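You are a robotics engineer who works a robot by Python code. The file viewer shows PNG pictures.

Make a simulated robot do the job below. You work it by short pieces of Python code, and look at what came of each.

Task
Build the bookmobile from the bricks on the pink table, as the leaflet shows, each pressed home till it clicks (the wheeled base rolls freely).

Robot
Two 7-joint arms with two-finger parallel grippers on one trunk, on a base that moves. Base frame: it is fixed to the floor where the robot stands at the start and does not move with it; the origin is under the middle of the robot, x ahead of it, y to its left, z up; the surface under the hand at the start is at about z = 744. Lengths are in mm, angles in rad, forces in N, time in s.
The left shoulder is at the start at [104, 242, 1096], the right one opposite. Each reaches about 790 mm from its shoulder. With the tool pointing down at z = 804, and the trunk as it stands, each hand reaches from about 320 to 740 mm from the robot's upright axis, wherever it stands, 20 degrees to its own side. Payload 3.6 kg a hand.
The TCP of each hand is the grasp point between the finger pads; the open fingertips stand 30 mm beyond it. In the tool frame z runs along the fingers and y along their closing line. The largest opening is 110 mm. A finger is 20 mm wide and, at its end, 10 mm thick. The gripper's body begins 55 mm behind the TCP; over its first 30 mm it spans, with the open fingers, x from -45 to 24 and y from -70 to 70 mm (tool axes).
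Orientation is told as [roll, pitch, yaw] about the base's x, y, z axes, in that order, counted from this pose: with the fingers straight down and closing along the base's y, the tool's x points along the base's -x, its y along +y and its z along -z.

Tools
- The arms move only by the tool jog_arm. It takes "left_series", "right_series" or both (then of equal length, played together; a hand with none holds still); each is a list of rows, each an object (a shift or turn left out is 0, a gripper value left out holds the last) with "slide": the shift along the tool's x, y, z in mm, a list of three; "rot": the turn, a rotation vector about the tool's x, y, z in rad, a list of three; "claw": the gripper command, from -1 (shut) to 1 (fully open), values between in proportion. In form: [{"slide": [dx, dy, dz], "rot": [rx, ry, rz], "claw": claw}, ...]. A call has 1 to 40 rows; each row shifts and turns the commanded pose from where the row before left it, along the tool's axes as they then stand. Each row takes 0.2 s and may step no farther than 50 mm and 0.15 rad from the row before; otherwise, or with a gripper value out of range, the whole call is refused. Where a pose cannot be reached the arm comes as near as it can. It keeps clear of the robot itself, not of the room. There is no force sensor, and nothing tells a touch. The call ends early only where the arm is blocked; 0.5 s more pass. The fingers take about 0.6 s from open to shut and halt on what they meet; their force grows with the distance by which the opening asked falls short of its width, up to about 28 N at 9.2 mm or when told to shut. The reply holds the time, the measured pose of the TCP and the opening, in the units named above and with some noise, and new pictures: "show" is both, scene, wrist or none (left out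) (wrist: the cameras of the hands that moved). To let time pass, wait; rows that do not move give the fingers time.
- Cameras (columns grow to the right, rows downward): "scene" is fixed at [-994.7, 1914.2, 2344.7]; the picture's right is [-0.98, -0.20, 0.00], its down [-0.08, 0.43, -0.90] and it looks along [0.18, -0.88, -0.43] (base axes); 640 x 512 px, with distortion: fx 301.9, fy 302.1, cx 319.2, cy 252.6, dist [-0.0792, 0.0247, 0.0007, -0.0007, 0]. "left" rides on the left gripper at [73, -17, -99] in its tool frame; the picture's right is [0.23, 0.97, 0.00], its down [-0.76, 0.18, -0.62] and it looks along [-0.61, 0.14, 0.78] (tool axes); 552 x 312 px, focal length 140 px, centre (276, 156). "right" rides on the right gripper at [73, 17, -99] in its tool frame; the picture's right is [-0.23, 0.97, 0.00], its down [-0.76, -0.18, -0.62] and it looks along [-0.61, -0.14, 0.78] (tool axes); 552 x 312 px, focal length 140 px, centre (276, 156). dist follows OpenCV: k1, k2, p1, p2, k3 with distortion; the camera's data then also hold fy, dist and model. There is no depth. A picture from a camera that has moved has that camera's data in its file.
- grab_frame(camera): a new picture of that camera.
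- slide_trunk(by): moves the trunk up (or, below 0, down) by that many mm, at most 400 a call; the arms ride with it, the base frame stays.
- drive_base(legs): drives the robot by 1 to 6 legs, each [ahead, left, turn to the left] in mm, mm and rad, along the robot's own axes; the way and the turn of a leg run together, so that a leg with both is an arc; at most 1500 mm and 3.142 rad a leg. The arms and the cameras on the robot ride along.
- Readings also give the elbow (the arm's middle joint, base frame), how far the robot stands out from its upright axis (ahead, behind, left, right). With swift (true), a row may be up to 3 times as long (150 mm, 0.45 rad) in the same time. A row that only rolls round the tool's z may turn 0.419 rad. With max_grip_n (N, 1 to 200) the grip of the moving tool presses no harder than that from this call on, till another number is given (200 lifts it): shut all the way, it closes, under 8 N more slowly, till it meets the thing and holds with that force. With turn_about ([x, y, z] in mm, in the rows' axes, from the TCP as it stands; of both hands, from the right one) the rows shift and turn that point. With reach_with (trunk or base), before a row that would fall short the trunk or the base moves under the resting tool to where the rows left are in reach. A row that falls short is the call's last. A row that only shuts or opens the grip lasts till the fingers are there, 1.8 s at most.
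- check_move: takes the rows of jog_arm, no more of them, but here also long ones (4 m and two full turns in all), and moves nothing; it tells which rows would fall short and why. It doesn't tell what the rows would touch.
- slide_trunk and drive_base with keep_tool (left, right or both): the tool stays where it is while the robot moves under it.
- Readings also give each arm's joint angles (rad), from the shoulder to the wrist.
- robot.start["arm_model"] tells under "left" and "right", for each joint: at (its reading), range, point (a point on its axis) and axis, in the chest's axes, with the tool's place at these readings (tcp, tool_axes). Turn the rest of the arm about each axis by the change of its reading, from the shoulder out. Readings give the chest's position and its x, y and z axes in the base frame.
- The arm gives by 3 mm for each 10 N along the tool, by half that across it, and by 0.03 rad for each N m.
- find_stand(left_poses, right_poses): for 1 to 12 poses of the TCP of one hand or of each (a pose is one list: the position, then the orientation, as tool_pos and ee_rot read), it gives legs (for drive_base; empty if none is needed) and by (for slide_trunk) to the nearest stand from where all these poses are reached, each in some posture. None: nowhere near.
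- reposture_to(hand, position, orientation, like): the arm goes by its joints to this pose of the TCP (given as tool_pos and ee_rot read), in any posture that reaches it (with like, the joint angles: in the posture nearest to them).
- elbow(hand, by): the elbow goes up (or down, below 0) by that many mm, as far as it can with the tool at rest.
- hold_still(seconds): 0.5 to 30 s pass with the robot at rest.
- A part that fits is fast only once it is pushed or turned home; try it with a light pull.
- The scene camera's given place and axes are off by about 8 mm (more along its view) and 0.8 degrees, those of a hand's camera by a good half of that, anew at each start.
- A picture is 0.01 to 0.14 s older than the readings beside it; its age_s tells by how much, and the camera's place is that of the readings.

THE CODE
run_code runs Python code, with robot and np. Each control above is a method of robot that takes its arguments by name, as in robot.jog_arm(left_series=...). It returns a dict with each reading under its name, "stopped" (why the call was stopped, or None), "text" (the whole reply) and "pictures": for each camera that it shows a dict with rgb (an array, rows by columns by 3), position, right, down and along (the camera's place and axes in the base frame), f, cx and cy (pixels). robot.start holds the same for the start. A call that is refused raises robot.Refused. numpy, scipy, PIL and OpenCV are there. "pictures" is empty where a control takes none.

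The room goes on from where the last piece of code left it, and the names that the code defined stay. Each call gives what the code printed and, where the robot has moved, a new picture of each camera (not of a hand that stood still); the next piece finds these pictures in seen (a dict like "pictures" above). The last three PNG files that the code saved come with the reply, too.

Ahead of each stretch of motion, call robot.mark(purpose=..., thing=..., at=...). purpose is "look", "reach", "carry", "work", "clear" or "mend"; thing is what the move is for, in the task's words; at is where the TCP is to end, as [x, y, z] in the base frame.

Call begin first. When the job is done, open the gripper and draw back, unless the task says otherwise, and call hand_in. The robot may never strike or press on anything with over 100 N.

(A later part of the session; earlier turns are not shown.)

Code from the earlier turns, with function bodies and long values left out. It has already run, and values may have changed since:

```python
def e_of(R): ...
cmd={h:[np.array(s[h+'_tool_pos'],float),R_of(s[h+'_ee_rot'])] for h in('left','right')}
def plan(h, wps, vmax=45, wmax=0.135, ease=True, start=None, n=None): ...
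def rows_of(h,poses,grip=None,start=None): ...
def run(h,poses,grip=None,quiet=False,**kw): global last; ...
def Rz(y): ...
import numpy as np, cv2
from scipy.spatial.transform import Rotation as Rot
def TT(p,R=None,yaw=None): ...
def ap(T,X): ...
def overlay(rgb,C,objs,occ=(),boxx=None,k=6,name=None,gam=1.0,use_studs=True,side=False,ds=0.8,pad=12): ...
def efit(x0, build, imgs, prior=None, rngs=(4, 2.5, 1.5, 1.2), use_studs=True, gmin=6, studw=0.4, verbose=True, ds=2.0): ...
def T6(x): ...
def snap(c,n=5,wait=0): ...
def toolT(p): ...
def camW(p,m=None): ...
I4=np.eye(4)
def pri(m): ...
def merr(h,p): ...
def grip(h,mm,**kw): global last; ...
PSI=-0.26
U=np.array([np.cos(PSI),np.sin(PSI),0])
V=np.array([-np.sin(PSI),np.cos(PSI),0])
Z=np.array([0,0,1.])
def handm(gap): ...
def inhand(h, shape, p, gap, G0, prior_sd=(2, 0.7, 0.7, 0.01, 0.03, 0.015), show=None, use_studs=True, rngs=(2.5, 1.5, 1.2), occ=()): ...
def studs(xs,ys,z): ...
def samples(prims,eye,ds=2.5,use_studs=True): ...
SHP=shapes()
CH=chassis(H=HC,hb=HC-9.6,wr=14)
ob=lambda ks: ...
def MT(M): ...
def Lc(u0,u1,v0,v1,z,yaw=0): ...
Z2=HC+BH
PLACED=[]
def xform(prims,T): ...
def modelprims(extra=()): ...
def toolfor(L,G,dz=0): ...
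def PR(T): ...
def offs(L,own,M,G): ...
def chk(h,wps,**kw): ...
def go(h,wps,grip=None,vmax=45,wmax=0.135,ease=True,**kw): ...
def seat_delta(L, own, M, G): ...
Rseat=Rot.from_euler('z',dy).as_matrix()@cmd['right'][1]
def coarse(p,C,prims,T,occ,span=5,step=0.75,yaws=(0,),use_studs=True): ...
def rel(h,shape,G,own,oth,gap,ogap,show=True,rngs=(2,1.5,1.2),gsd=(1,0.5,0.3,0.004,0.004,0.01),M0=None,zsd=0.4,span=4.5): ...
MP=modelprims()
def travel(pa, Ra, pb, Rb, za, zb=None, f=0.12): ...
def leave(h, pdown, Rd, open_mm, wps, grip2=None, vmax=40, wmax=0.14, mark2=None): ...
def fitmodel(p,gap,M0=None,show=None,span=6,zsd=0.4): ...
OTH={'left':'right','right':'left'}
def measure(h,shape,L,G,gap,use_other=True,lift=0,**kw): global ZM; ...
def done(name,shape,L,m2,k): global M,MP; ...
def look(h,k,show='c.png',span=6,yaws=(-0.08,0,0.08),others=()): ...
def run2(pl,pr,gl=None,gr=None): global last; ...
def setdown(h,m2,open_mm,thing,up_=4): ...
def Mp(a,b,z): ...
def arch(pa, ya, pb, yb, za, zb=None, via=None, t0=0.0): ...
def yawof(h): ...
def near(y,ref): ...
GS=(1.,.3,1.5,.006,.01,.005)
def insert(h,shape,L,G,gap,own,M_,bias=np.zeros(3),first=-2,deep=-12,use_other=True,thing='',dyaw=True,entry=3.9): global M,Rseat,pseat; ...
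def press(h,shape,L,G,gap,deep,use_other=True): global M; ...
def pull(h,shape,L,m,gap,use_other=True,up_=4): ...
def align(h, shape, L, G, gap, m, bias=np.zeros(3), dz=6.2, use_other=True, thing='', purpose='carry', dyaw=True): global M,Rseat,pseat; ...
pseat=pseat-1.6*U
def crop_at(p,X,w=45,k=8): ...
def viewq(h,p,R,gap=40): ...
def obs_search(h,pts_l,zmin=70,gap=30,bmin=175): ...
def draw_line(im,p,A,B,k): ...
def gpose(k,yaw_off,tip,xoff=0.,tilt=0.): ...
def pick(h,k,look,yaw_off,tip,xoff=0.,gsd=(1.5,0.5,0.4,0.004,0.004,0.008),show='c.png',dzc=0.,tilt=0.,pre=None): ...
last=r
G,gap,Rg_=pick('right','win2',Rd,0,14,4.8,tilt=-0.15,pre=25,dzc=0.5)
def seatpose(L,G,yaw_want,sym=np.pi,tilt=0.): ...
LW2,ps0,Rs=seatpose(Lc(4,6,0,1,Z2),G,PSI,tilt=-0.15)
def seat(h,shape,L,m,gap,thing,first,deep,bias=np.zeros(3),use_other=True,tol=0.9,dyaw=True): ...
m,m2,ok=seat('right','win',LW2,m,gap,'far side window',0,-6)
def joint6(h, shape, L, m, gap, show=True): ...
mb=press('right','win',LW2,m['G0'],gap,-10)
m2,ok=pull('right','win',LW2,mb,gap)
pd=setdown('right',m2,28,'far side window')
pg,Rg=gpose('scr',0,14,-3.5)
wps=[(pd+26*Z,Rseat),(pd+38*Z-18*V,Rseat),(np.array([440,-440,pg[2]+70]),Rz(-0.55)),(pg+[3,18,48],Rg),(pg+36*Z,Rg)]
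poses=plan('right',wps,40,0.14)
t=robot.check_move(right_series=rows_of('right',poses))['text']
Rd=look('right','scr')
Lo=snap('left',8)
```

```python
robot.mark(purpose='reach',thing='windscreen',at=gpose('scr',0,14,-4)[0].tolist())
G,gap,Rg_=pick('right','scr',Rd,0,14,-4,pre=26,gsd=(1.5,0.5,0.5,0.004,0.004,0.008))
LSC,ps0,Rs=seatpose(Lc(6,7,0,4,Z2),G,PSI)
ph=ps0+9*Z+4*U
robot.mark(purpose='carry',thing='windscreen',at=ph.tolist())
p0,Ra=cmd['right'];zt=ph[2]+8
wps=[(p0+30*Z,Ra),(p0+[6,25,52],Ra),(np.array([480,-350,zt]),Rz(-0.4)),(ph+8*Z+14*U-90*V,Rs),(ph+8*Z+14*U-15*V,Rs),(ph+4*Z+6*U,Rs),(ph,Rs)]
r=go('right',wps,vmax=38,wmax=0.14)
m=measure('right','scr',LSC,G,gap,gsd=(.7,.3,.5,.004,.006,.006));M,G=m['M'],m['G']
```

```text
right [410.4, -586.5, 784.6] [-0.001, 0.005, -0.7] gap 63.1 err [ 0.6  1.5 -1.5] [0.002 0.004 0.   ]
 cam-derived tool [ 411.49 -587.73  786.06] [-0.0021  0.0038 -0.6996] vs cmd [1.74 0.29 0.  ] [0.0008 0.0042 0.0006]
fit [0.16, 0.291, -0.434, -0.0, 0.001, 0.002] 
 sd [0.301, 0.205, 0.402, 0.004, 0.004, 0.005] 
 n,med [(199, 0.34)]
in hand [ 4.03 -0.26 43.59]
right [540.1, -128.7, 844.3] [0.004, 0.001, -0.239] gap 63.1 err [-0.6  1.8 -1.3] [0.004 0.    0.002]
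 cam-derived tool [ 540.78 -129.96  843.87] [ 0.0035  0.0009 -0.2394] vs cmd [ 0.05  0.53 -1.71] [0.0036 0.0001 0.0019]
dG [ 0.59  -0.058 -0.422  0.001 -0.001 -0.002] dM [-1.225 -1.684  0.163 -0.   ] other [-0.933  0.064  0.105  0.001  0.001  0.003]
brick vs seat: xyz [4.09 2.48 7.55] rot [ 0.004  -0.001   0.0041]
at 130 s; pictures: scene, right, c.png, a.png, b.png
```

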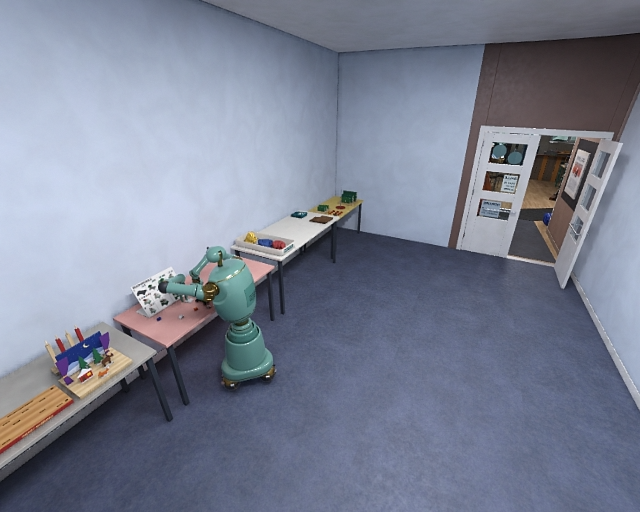

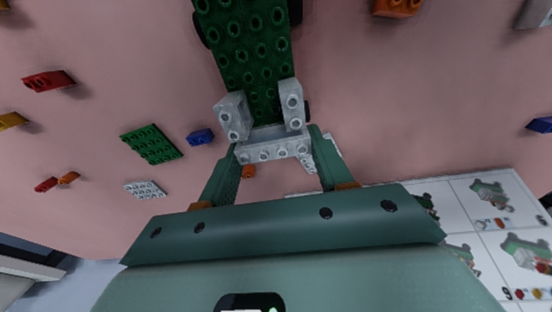

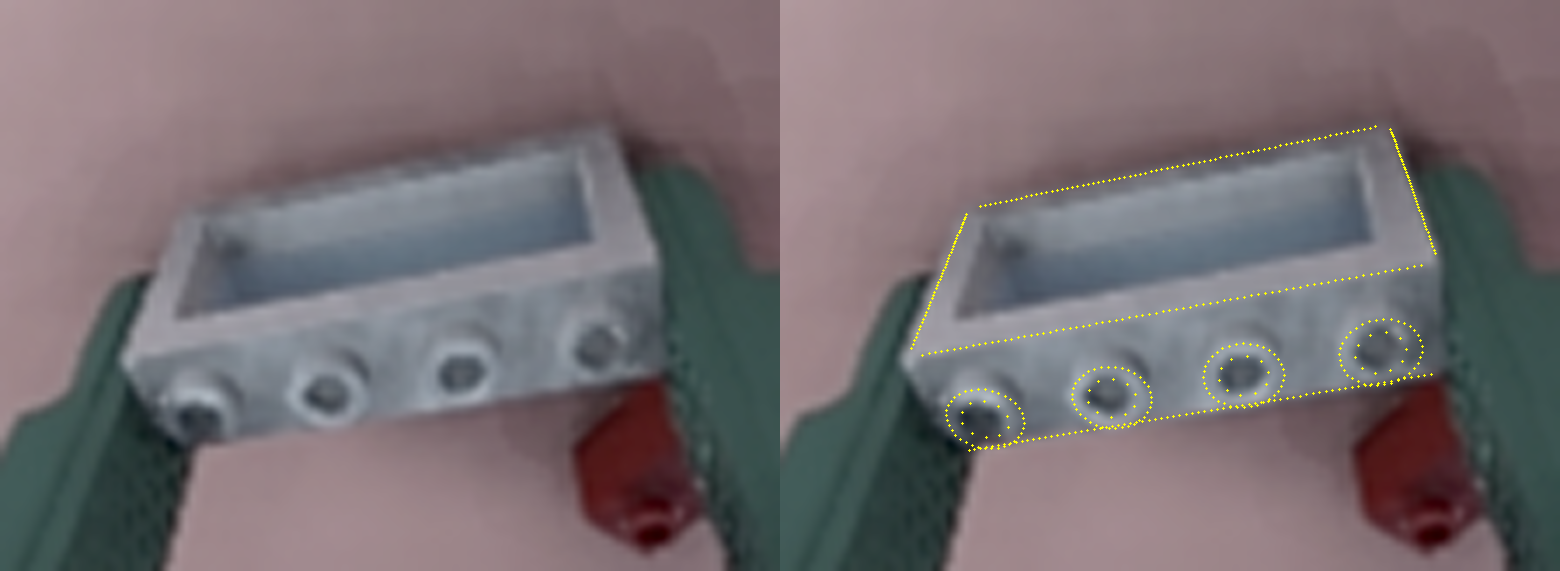

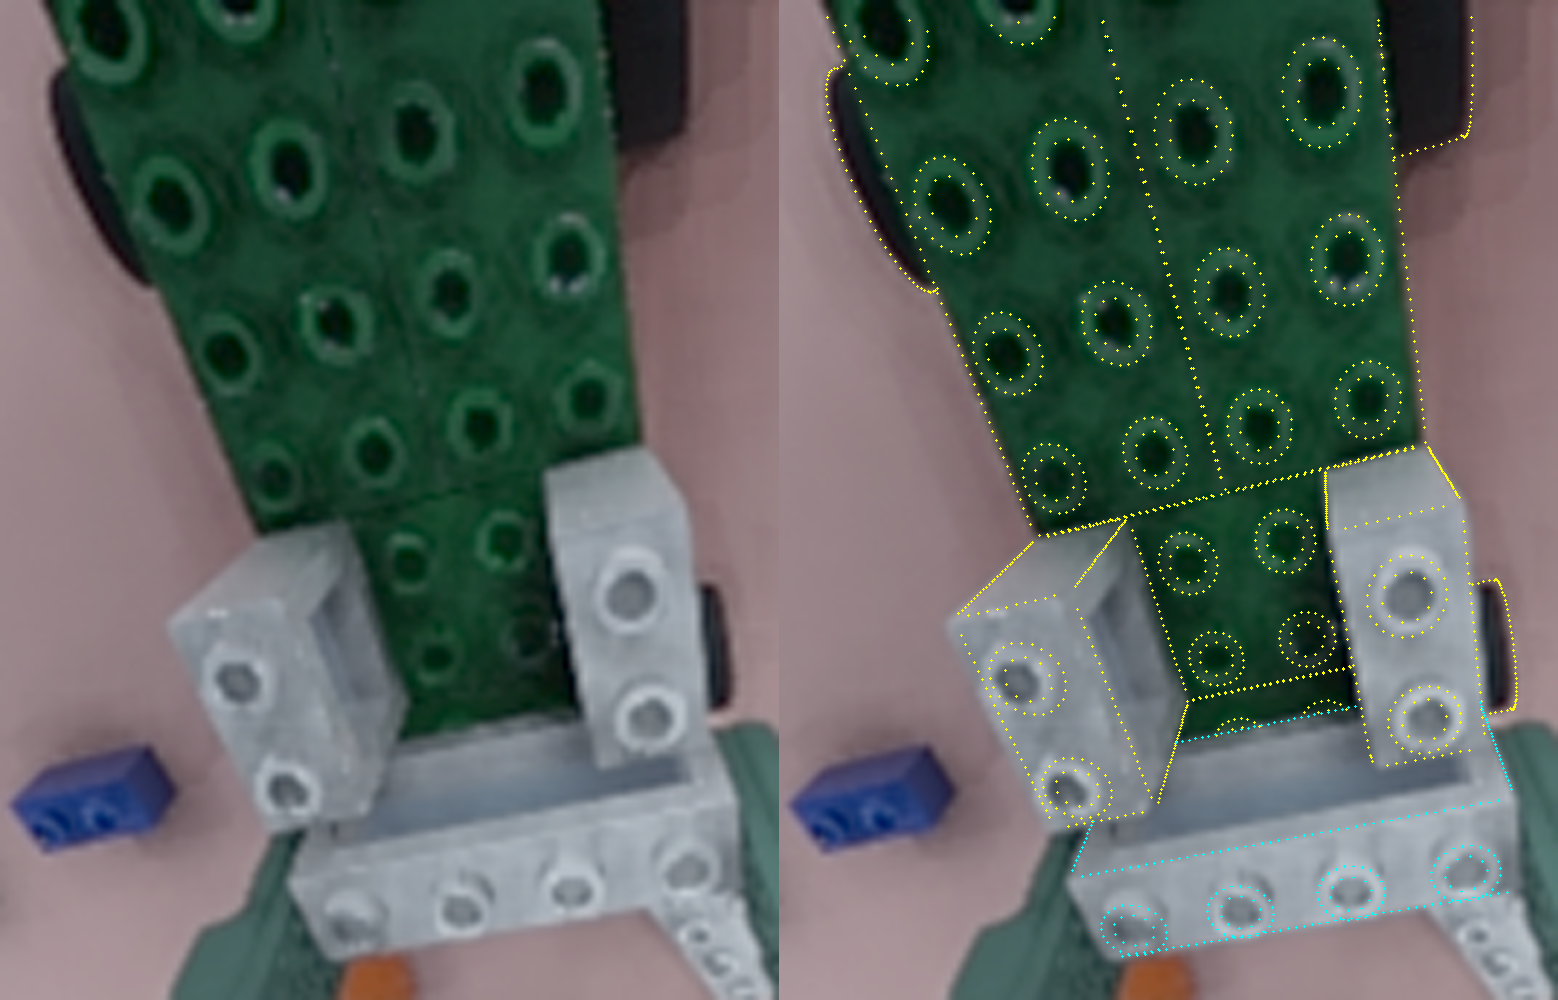

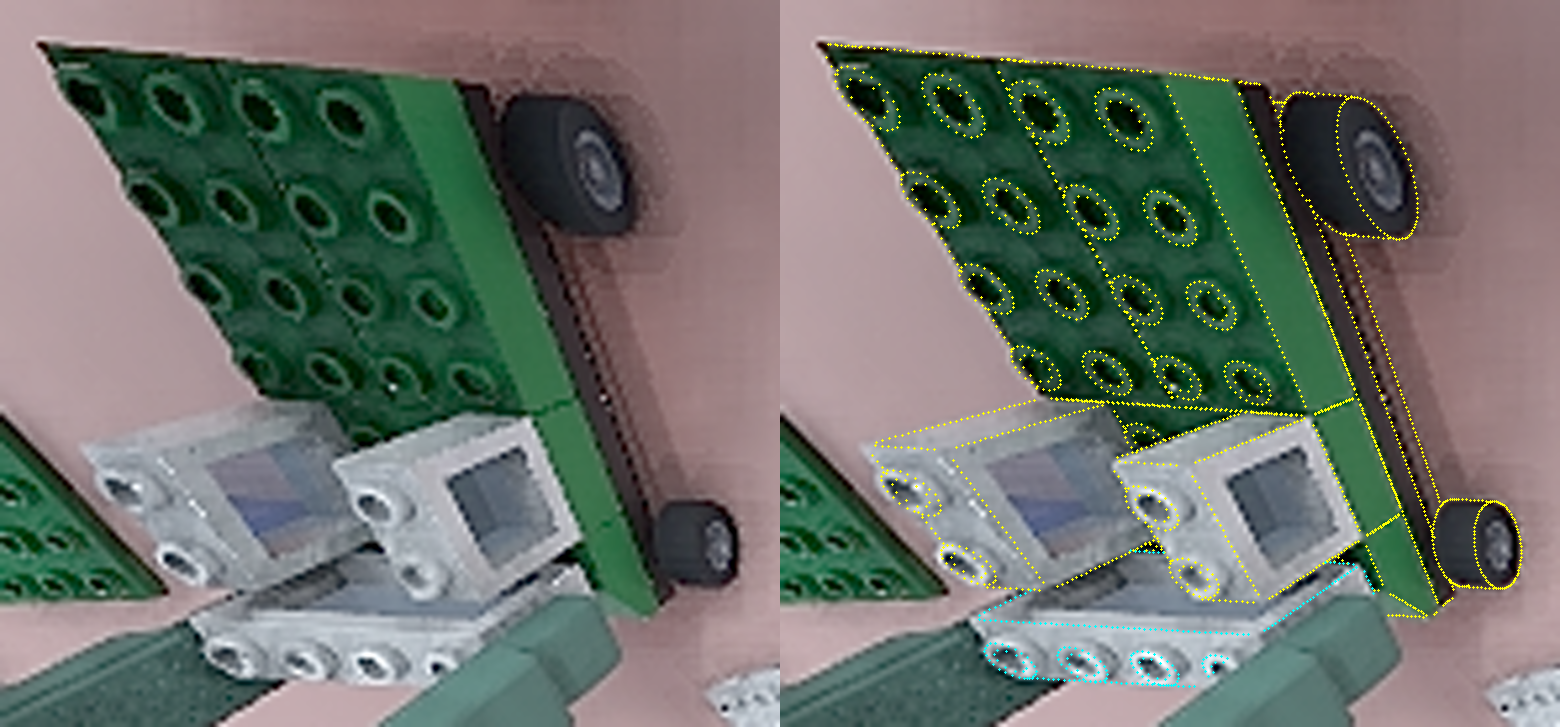

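```python
def audit(views,names_,M0,extra_occ=(),show=True,rngs=(2.5,1.5,1.2)):
    # views: (picture, gap); each view has its own 6-dof model pose; named bricks get their own offsets
    fixed=[e for e in PLACED if e[0] not in names_];free=[e for e in PLACED if e[0] in names_]
    allb=[q for n,sh,T in PLACED for q in xform(SHP[sh],T) if not q.get('stud')]
    def vis(prims,T):
        return [q for q in prims if not(q.get('stud') and any((b['eq'][:,:3]@ap(T,q['c']+[0,0,2.])+b['eq'][:,3]<0).all() for b in allb))]
    base=vis(CH,I4)+[q for n,sh,T in fixed for q in xform(vis(SHP[sh],T),T)];fp=[vis(SHP[sh],T) for n,sh,T in free]
    nv=len(views);T0=MT(M0);x0=np.zeros(6*nv+6*len(free));OC=[]
    for i,(p,g) in enumerate(views):
        OC.append([(handm(gg),toolT(pp)) for pp,gg in views if pp is p or pp.get('t')==p.get('t',0)]+list(extra_occ))
        c=coarse(p,camW(p),MP,T0,OC[-1],5);x0[6*i:6*i+2]=T0[:2,:2].T@c[:2]
    def b(x):
        out=[]
        for i,(p,g) in enumerate(views):
            Tm=T0@TT([0,0,50])@T6(x[6*i:6*i+6])@TT([0,0,-50])
            out.append((camW(p),[(base,Tm)]+[(fp[j],Tm@TT(T[:3,3])@T6(x[6*(nv+j):6*(nv+j)+6])@TT([0,0,0],T[:3,:3])) for j,(n,sh,T) in enumerate(free)],OC[i]))
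        return out
    sd=np.r_[np.tile([4,4,2,.01,.01,.03],nv),np.tile([.2,.2,1.5,.03,.03,.005],len(free))]
    x=efit(x0,b,[p['rgb'] for p,g in views],prior=lambda x:x/sd,rngs=rngs,studw=0.7,verbose=False)
    for j,(n,sh,T) in enumerate(free): print(n,x[6*(nv+j):6*(nv+j)+6].round(3))
    if show:
        for (C,objs,oc),(p,g),nm in zip(b(x),views,('a.png','b.png','c.png')): overlay(p['rgb'],C,objs,oc,k=None,name=nm,gam=0.6,side=True,pad=8,ds=1.2)
    return x
held=[(SHP['scr'],toolT(m['own'])@G),(handm(gap),toolT(m['own']))]
audit([(m['own'],gap),(m['oth'],28)],['W1','W2','C'],M,held,show=False);
```

```text
C [-0.007  0.02   0.141 -0.003  0.005  0.   ]
W1 [ 0.05   0.032  0.263 -0.016 -0.003  0.003]
W2 [ 0.055 -0.045  0.47   0.026  0.002  0.   ]
at 130 s; pictures: none, as the robot has not moved
```

```python
def pull(h,shape,L,m,gap,use_other=True,up_=3):
    z0=(cmd[h][0]-pseat)[2]
    run(h,[(pseat+z*Z,Rseat) for z in(z0*0.5,0.5,up_)],quiet=True)
    m2=measure(h,shape,L,m['G0'],gap,use_other,lift=up_*0.7,gsd=GS,rngs=(4,3,2,1.5,1.2),zsd=3,show=False)
    rise=toolT(m2['own'])[2,3]-toolT(m['own'])[2,3]
    x=joint6(h,shape,L,m2,gap,show=True)
    ok=x[8]<1.1
    print('pull: hand rose by',round(rise,2),'model by',round(m2['M'][2]-m['M'][2],2),'holds' if ok else 'CHECK');return m2,ok
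m,m2,ok=seat('right','scr',LSC,m,gap,'windscreen',-1,-9,bias=-0.3*U)
```

```text
cam-derived tool [ 536.8  -130.64  844.54] [ 0.0037 -0.0001 -0.239 ] vs cmd [ 0.93  1.22 -0.29] [ 0.0036 -0.001   0.0064]
dG [ 0.096  0.017 -0.097  0.    -0.     0.   ] dM [ 0.365  0.26   0.572 -0.001] other [-0.475  0.403  0.631  0.     0.     0.002]
brick vs seat: xyz [0.04 0.6  7.9 ] rot [ 0.004  -0.002   0.0054]
 cam-derived tool [ 536.95 -131.29  839.2 ] [ 0.0038 -0.0009 -0.2426] vs cmd [1.41 1.12 3.27] [ 0.0035 -0.0017  0.0028]
dG [ 0.088 -0.009 -0.201  0.     0.001 -0.   ] dM [ 0.001  0.01   0.268 -0.003] other [ 3.053  1.625  0.903  0.    -0.001  0.003]
brick vs seat: xyz [0.28 0.1  3.06] rot [ 0.0038 -0.0015  0.0049]
force 10.9
 cam-derived tool [ 535.6  -130.29  836.84] [-0.0033 -0.0038 -0.2418] vs cmd [0.06 2.12 8.91] [-0.0041 -0.003   0.0035]
dG [-0.014  0.001 -0.104  0.001 -0.    -0.001] dM [-1.228  0.628  0.744  0.002] other [-0.076  1.958  0.767  0.    -0.002  0.002]
brick vs seat: xyz [0.31 0.06 0.11] rot [-0.0037 -0.0059  0.0038]
force 29.7
 cam-derived tool [ 535.61 -132.36  838.3 ] [ 0.0043 -0.0023 -0.2394] vs cmd [ 0.07  0.04 -1.63] [ 0.0036 -0.0033  0.006 ]
dG [ 0.159 -0.021 -0.386  0.002 -0.    -0.003] dM [-0.078 -1.827  0.381 -0.   ] other [-0.801  0.192 -0.431 -0.002 -0.     0.001]
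brick vs seat: xyz [0.22 0.14 0.12] rot [ 0.0029 -0.0044  0.0087]
model [ 0.027 -0.086  0.021 -0.005 -0.008 -0.001] joint [ 0.004 -0.029  0.127 -0.001  0.002  0.003] other [-0.801  0.078 -0.443 -0.01  -0.006 -0.001]
pull: hand rose by 1.46 model by 1.74 holds
at 133 s; pictures: scene, right, a.png, b.png
```

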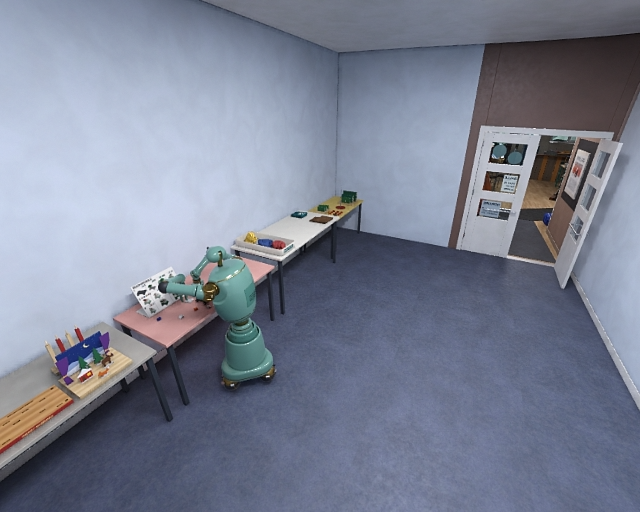

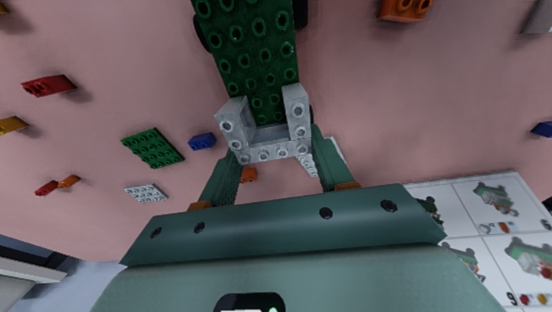

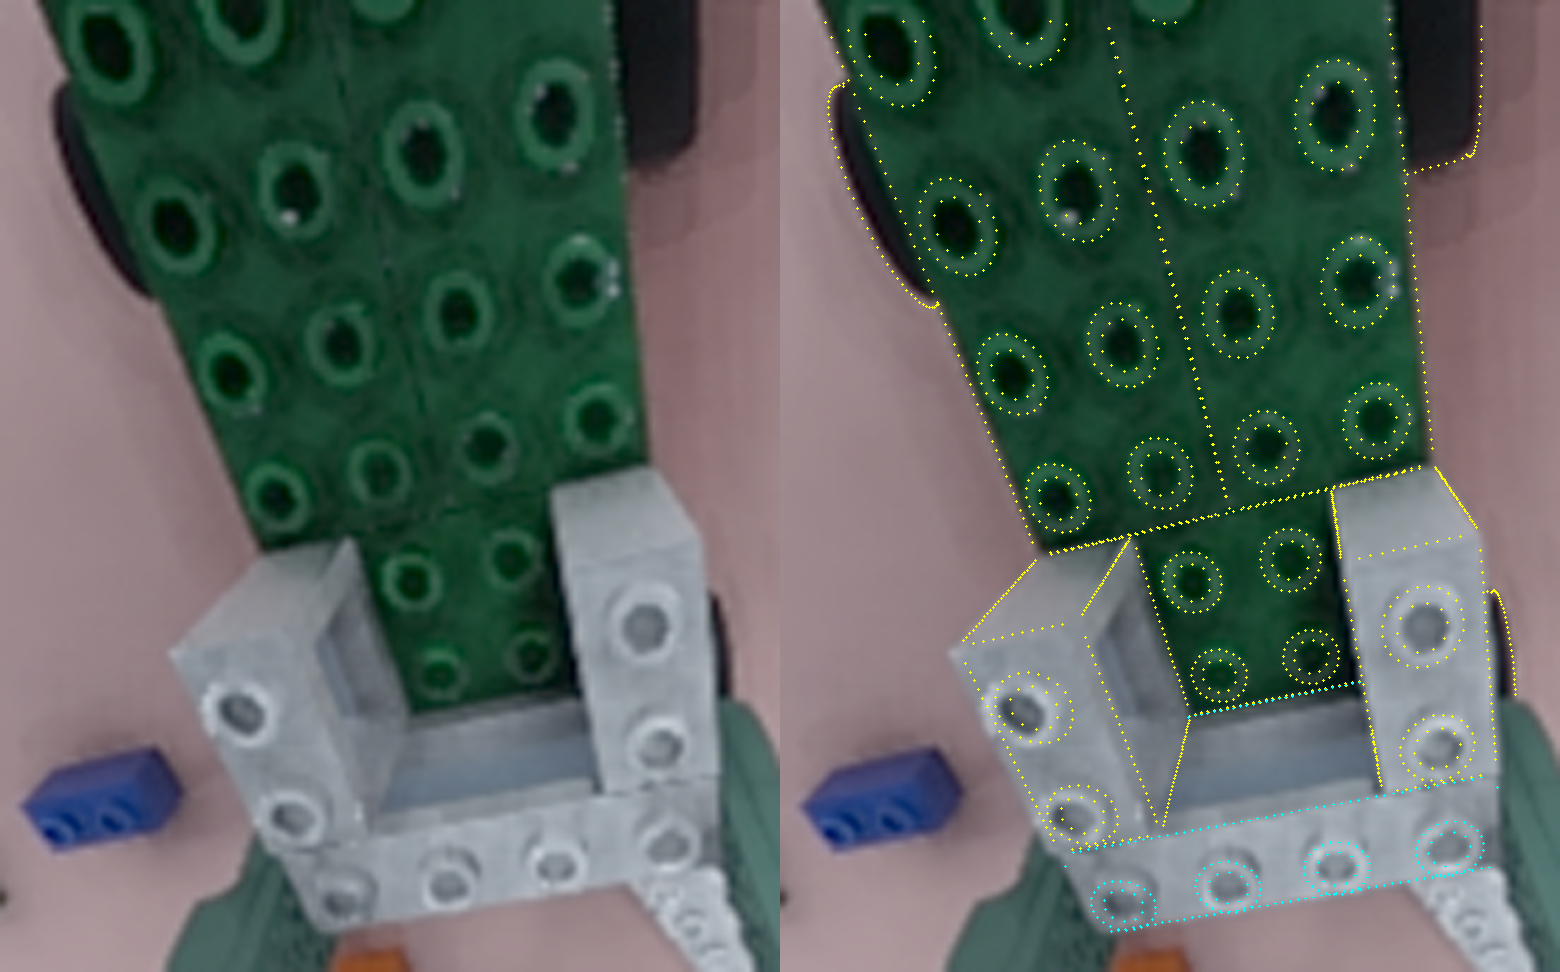

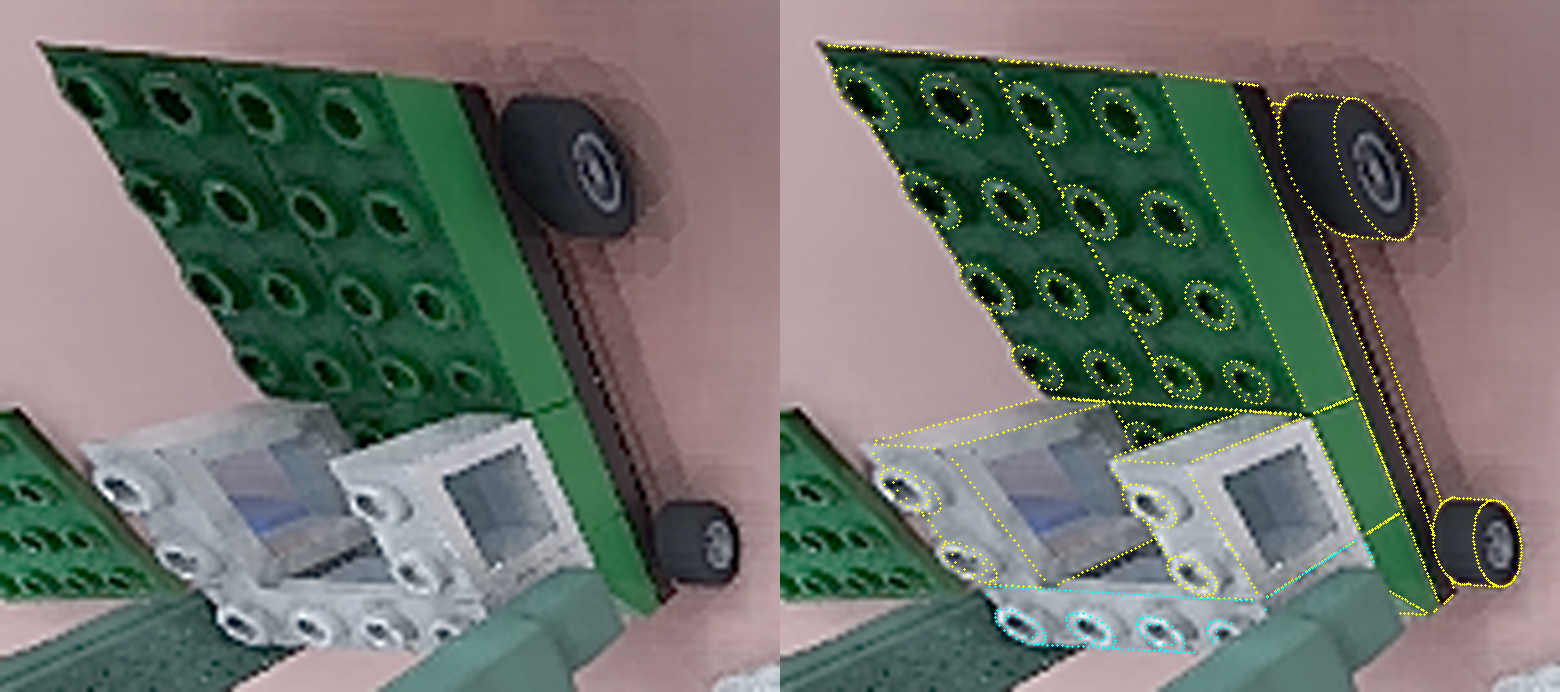

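```python
def finish(h,m,deep,open_mm,thing):
    # after the pull: press home once more, ease off, let go
    zfree=float(np.clip((toolT(m['own'])[2,3]-pseat[2]),-1,1))*0.6-0.3
    robot.mark(purpose='work',thing=thing,at=pseat.tolist())
    zs=list(np.linspace(0,deep,int(np.ceil(-deep/3.5))+1))+[deep]
    run(h,[(pseat+z*Z,Rseat) for z in zs],quiet=True)
    pd=pseat+zfree*Z
    robot.mark(purpose='clear',thing=thing,at=pd.tolist())
    run(h,[(pseat+0.5*(deep+zfree)*Z,Rseat),(pd,Rseat),(pd,Rseat),(pd,Rseat)],{2:open_mm},quiet=True);return pd
m2['M'][:2]=0.5*(m['M'][:2]+m2['M'][:2])
done('SC','scr',LSC,m2,'scr')
pd=finish('right',m,-7,78,'windscreen')
pw=ap(MT(M),[16-3.5,-24,Z2+16+30]);Rw=Rz(M[3])
robot.mark(purpose='mend',thing='right side window',at=pw.tolist())
pw_h=pw+33*Z
poses=plan('right',[(pd+32*Z,Rseat),(pw_h+2*Z+8*U+6*V,Rw),(pw_h,Rw)],vmax=22)
r=run('right',poses,{3:32})
Ro=snap('right',8,1.0);merr('right',Ro);Lo=snap('left',8)
Mr=fitmodel(Ro,32)
audit([(Ro,32),(Lo,28)],['W1','W2','SC'],Mr,[(handm(32),toolT(Ro))]);
```

```text
right [498.7, -147.8, 871.8] [-0.001, 0.001, -0.245] gap 31.5 err [ 0.5 -0.7 -0.2] [-0.001  0.001  0.001]
 cam-derived tool [ 499.56 -146.56  871.63] [ 0.0034 -0.0012 -0.2429] vs cmd [ 1.34  0.57 -0.37] [ 0.003  -0.0019  0.0034]
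model [ 493.007 -120.797  741.543   -0.243]
W1 [ 0.058 -0.032  0.142 -0.011  0.003  0.   ]
W2 [-0.004  0.002  0.695  0.025  0.007 -0.   ]
SC [ 0.022 -0.024 -0.061 -0.003  0.003  0.001]
at 137 s; pictures: scene, right, a.png, b.png
```

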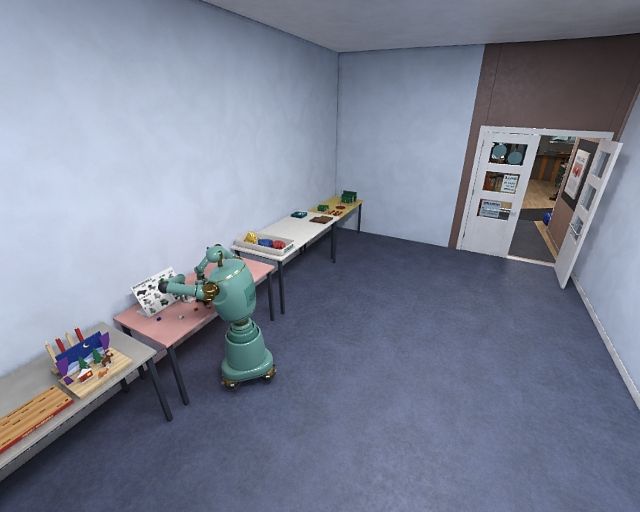

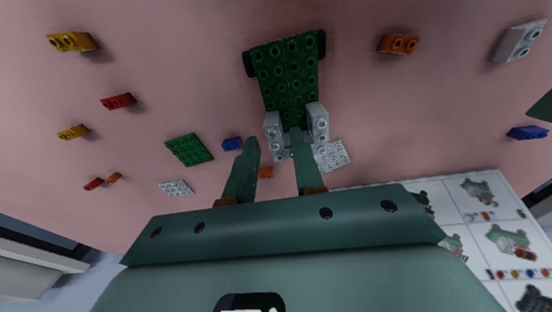

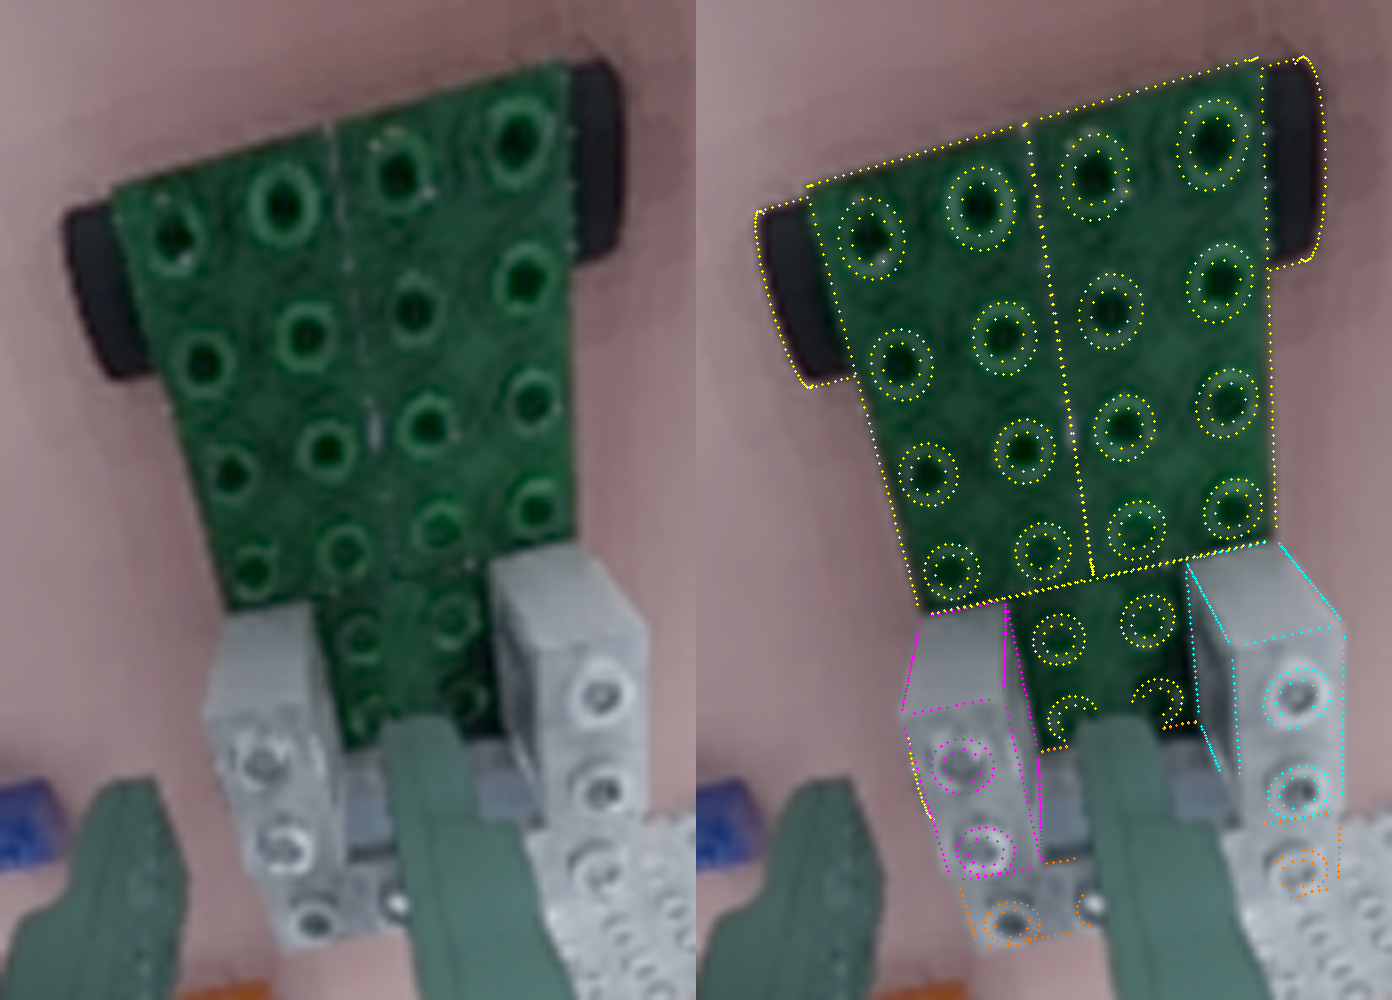

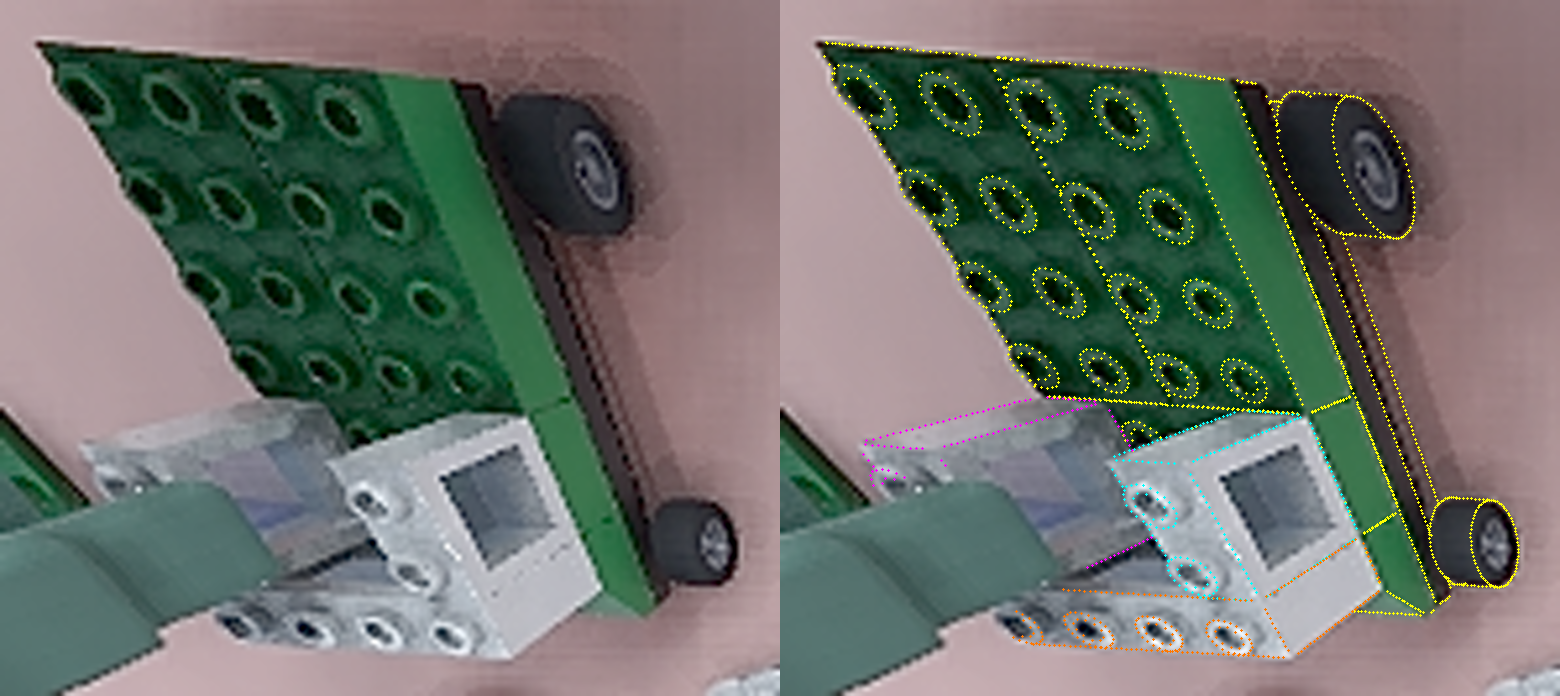

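```python
tgt=ap(MT(Mr),[16-5,-23.85,Z2+9+30]);Tt=toolT(Ro)
pw=cmd['right'][0]+(tgt-Tt[:3,3]);Rw=Rot.from_euler('z',Mr[3]-e_of(Tt[:3,:3])[2]).as_matrix()@cmd['right'][1]
robot.mark(purpose='mend',thing='right side window',at=pw.tolist())
run('right',plan('right',[(pw+24*Z,Rw),(pw,Rw)],vmax=14)+[(pw,Rw)],quiet=True)
r=grip('right',0)
run('right',[(pw-z*Z,Rw) for z in(3,6,8,8)],quiet=True)
Rp=snap('right',8,1.0);merr('right',Rp);Lo=snap('left',8)
audit([(Rp,15),(Lo,28)],['W1','W2','SC'],Mr,[(handm(15),toolT(Rp))]);
```

```text
right [496.1, -144.7, 831.4] [0.0, 0.004, -0.245] gap 15.2 err [-0.5  2.5 -0.7] [0.001 0.004 0.001]
 cam-derived tool [ 497.83 -146.17  830.88] [-0.0006  0.0018 -0.2444] vs cmd [1.22 0.98 6.76] [-0.0002  0.0019  0.0017]
W1 [ 0.051 -0.102  0.04  -0.011  0.006  0.001]
W2 [ 0.038  0.003  0.022 -0.002  0.012  0.   ]
SC [-0.002  0.037 -0.062 -0.001  0.006 -0.   ]
at 140 s; pictures: scene, right, a.png, b.png
```

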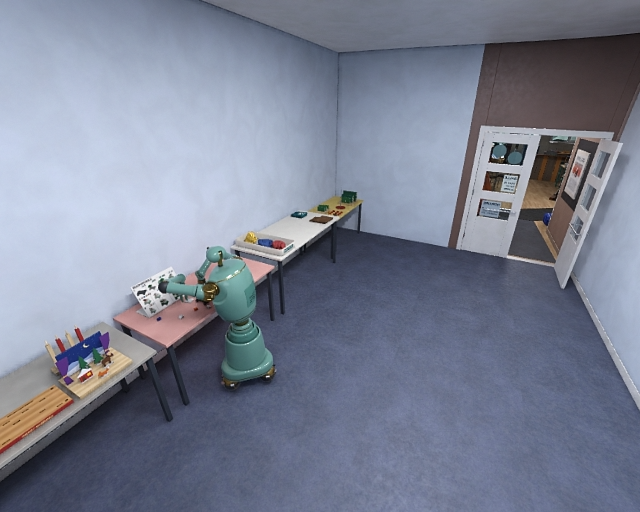

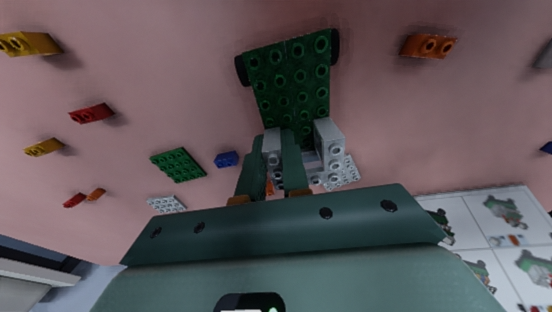

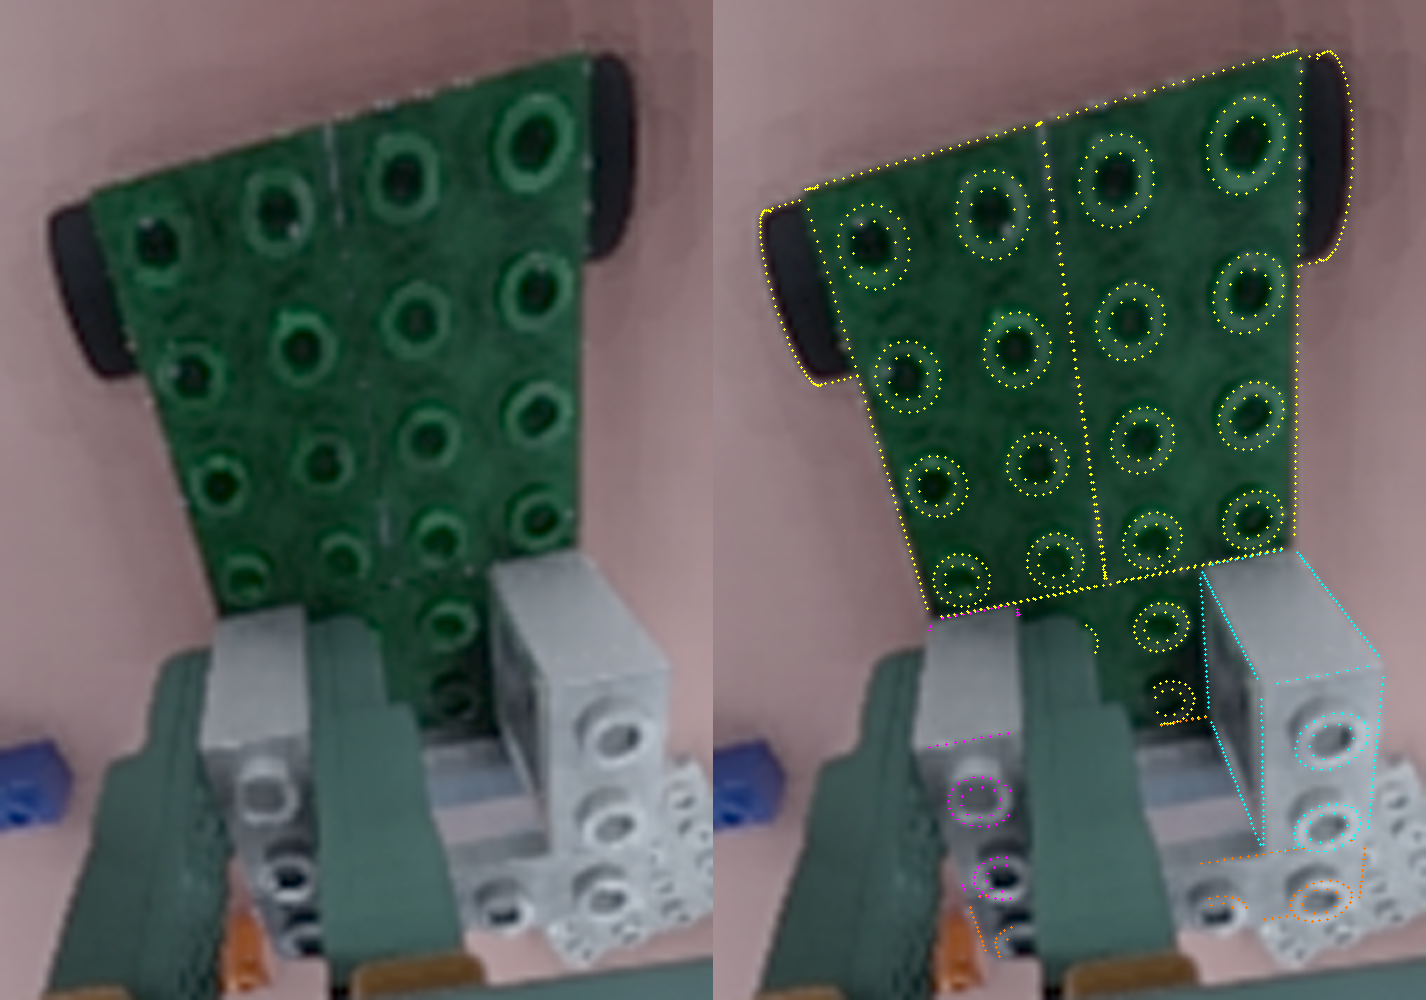

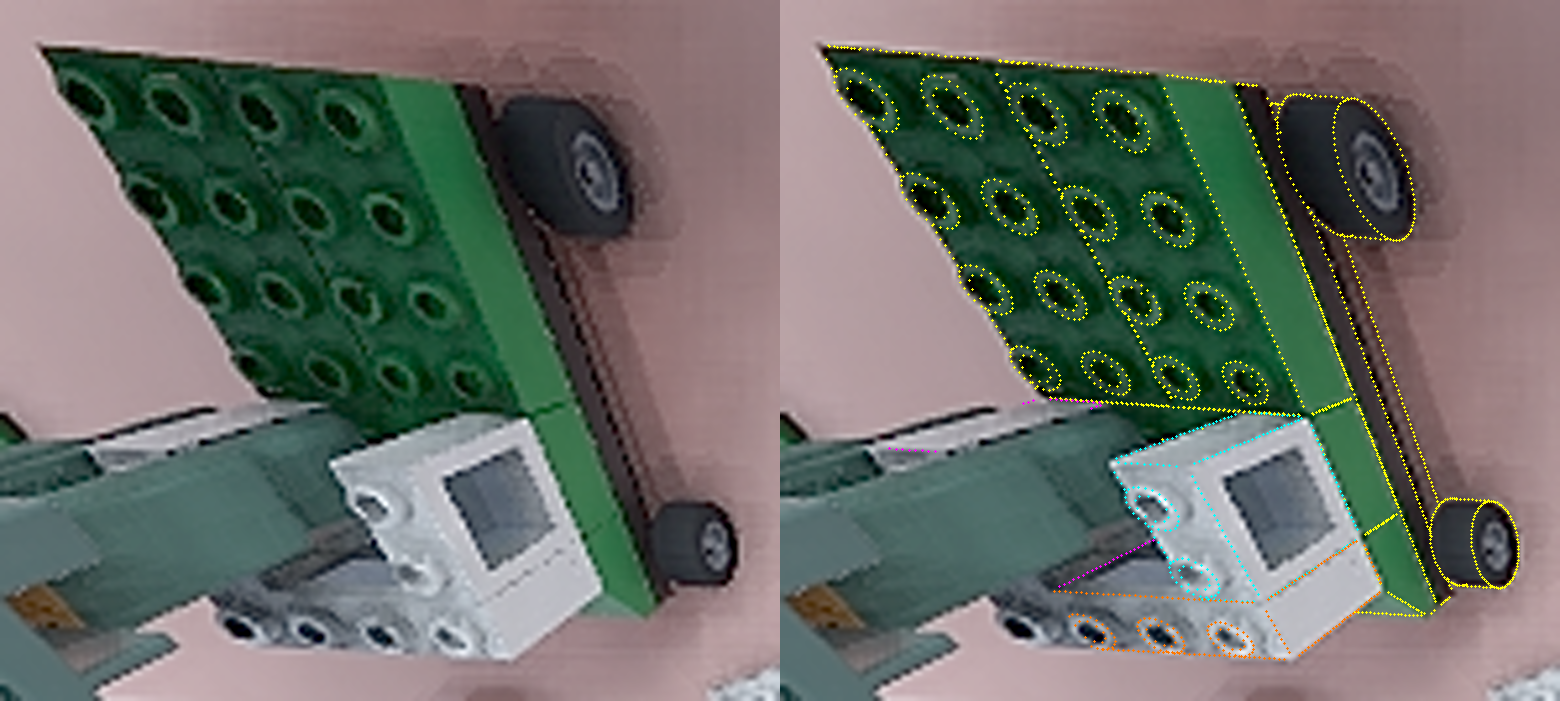

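```python
robot.mark(purpose='clear',thing='right side window',at=pw.tolist())
pd=pw-1*Z
run('right',[(pw-4*Z,Rw),(pd,Rw),(pd,Rw),(pd,Rw)],{2:28},quiet=True)
def reach(h,k,wps,thing,at,open_mm,at_row=3,vmax=40):
    robot.mark(purpose='reach',thing=thing,at=list(map(float,at)))
    poses=plan(h,wps,vmax,0.14);t=robot.check_move(**{h+'_series':rows_of(h,poses)})['text'];assert 'every row is in reach' in t,t
    return run(h,poses,{at_row:open_mm})
pg,Rg=gpose('red2',0,7,3.5)
reach('right','red2',[(pd+30*Z,Rw),(pd+43*Z-18*V,Rw),(np.array([475,-420,pg[2]+70]),Rz(-0.05)),(pg+[0,18,40],Rg),(pg+24*Z,Rg)],'red book',pg,50)
Rd=look('right','red2')
Lo=snap('left',8);Ml=fitmodel(Lo,28)
audit([(Lo,28)],['W1','W2','SC'],Ml);
```

```text
right [467.7, -586.7, 802.2] [0.003, 0.003, 0.072] gap 49.9 err [ 1.6  0.5 -0.9] [0.003 0.003 0.002]
 cam-derived tool [ 468.84 -586.09  802.35] [0.0044 0.0025 0.0706] vs cmd [ 2.74  1.15 -0.71] [0.0042 0.0028 0.0007]
fit [468.263, -587.337, 0.013, 742.06] 
 sd [0.213, 0.205, 0.021, 0.01] 
 n,med [(122, 0.28)]
model [ 493.091 -122.476  741.732   -0.246]
W1 [ 0.079  0.012  0.113 -0.006  0.005 -0.   ]
W2 [-0.017 -0.01   0.035 -0.023 -0.022 -0.   ]
SC [ 0.019  0.006  0.075 -0.002  0.006  0.   ]
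at 144 s; pictures: scene, right, c.png, a.png
```

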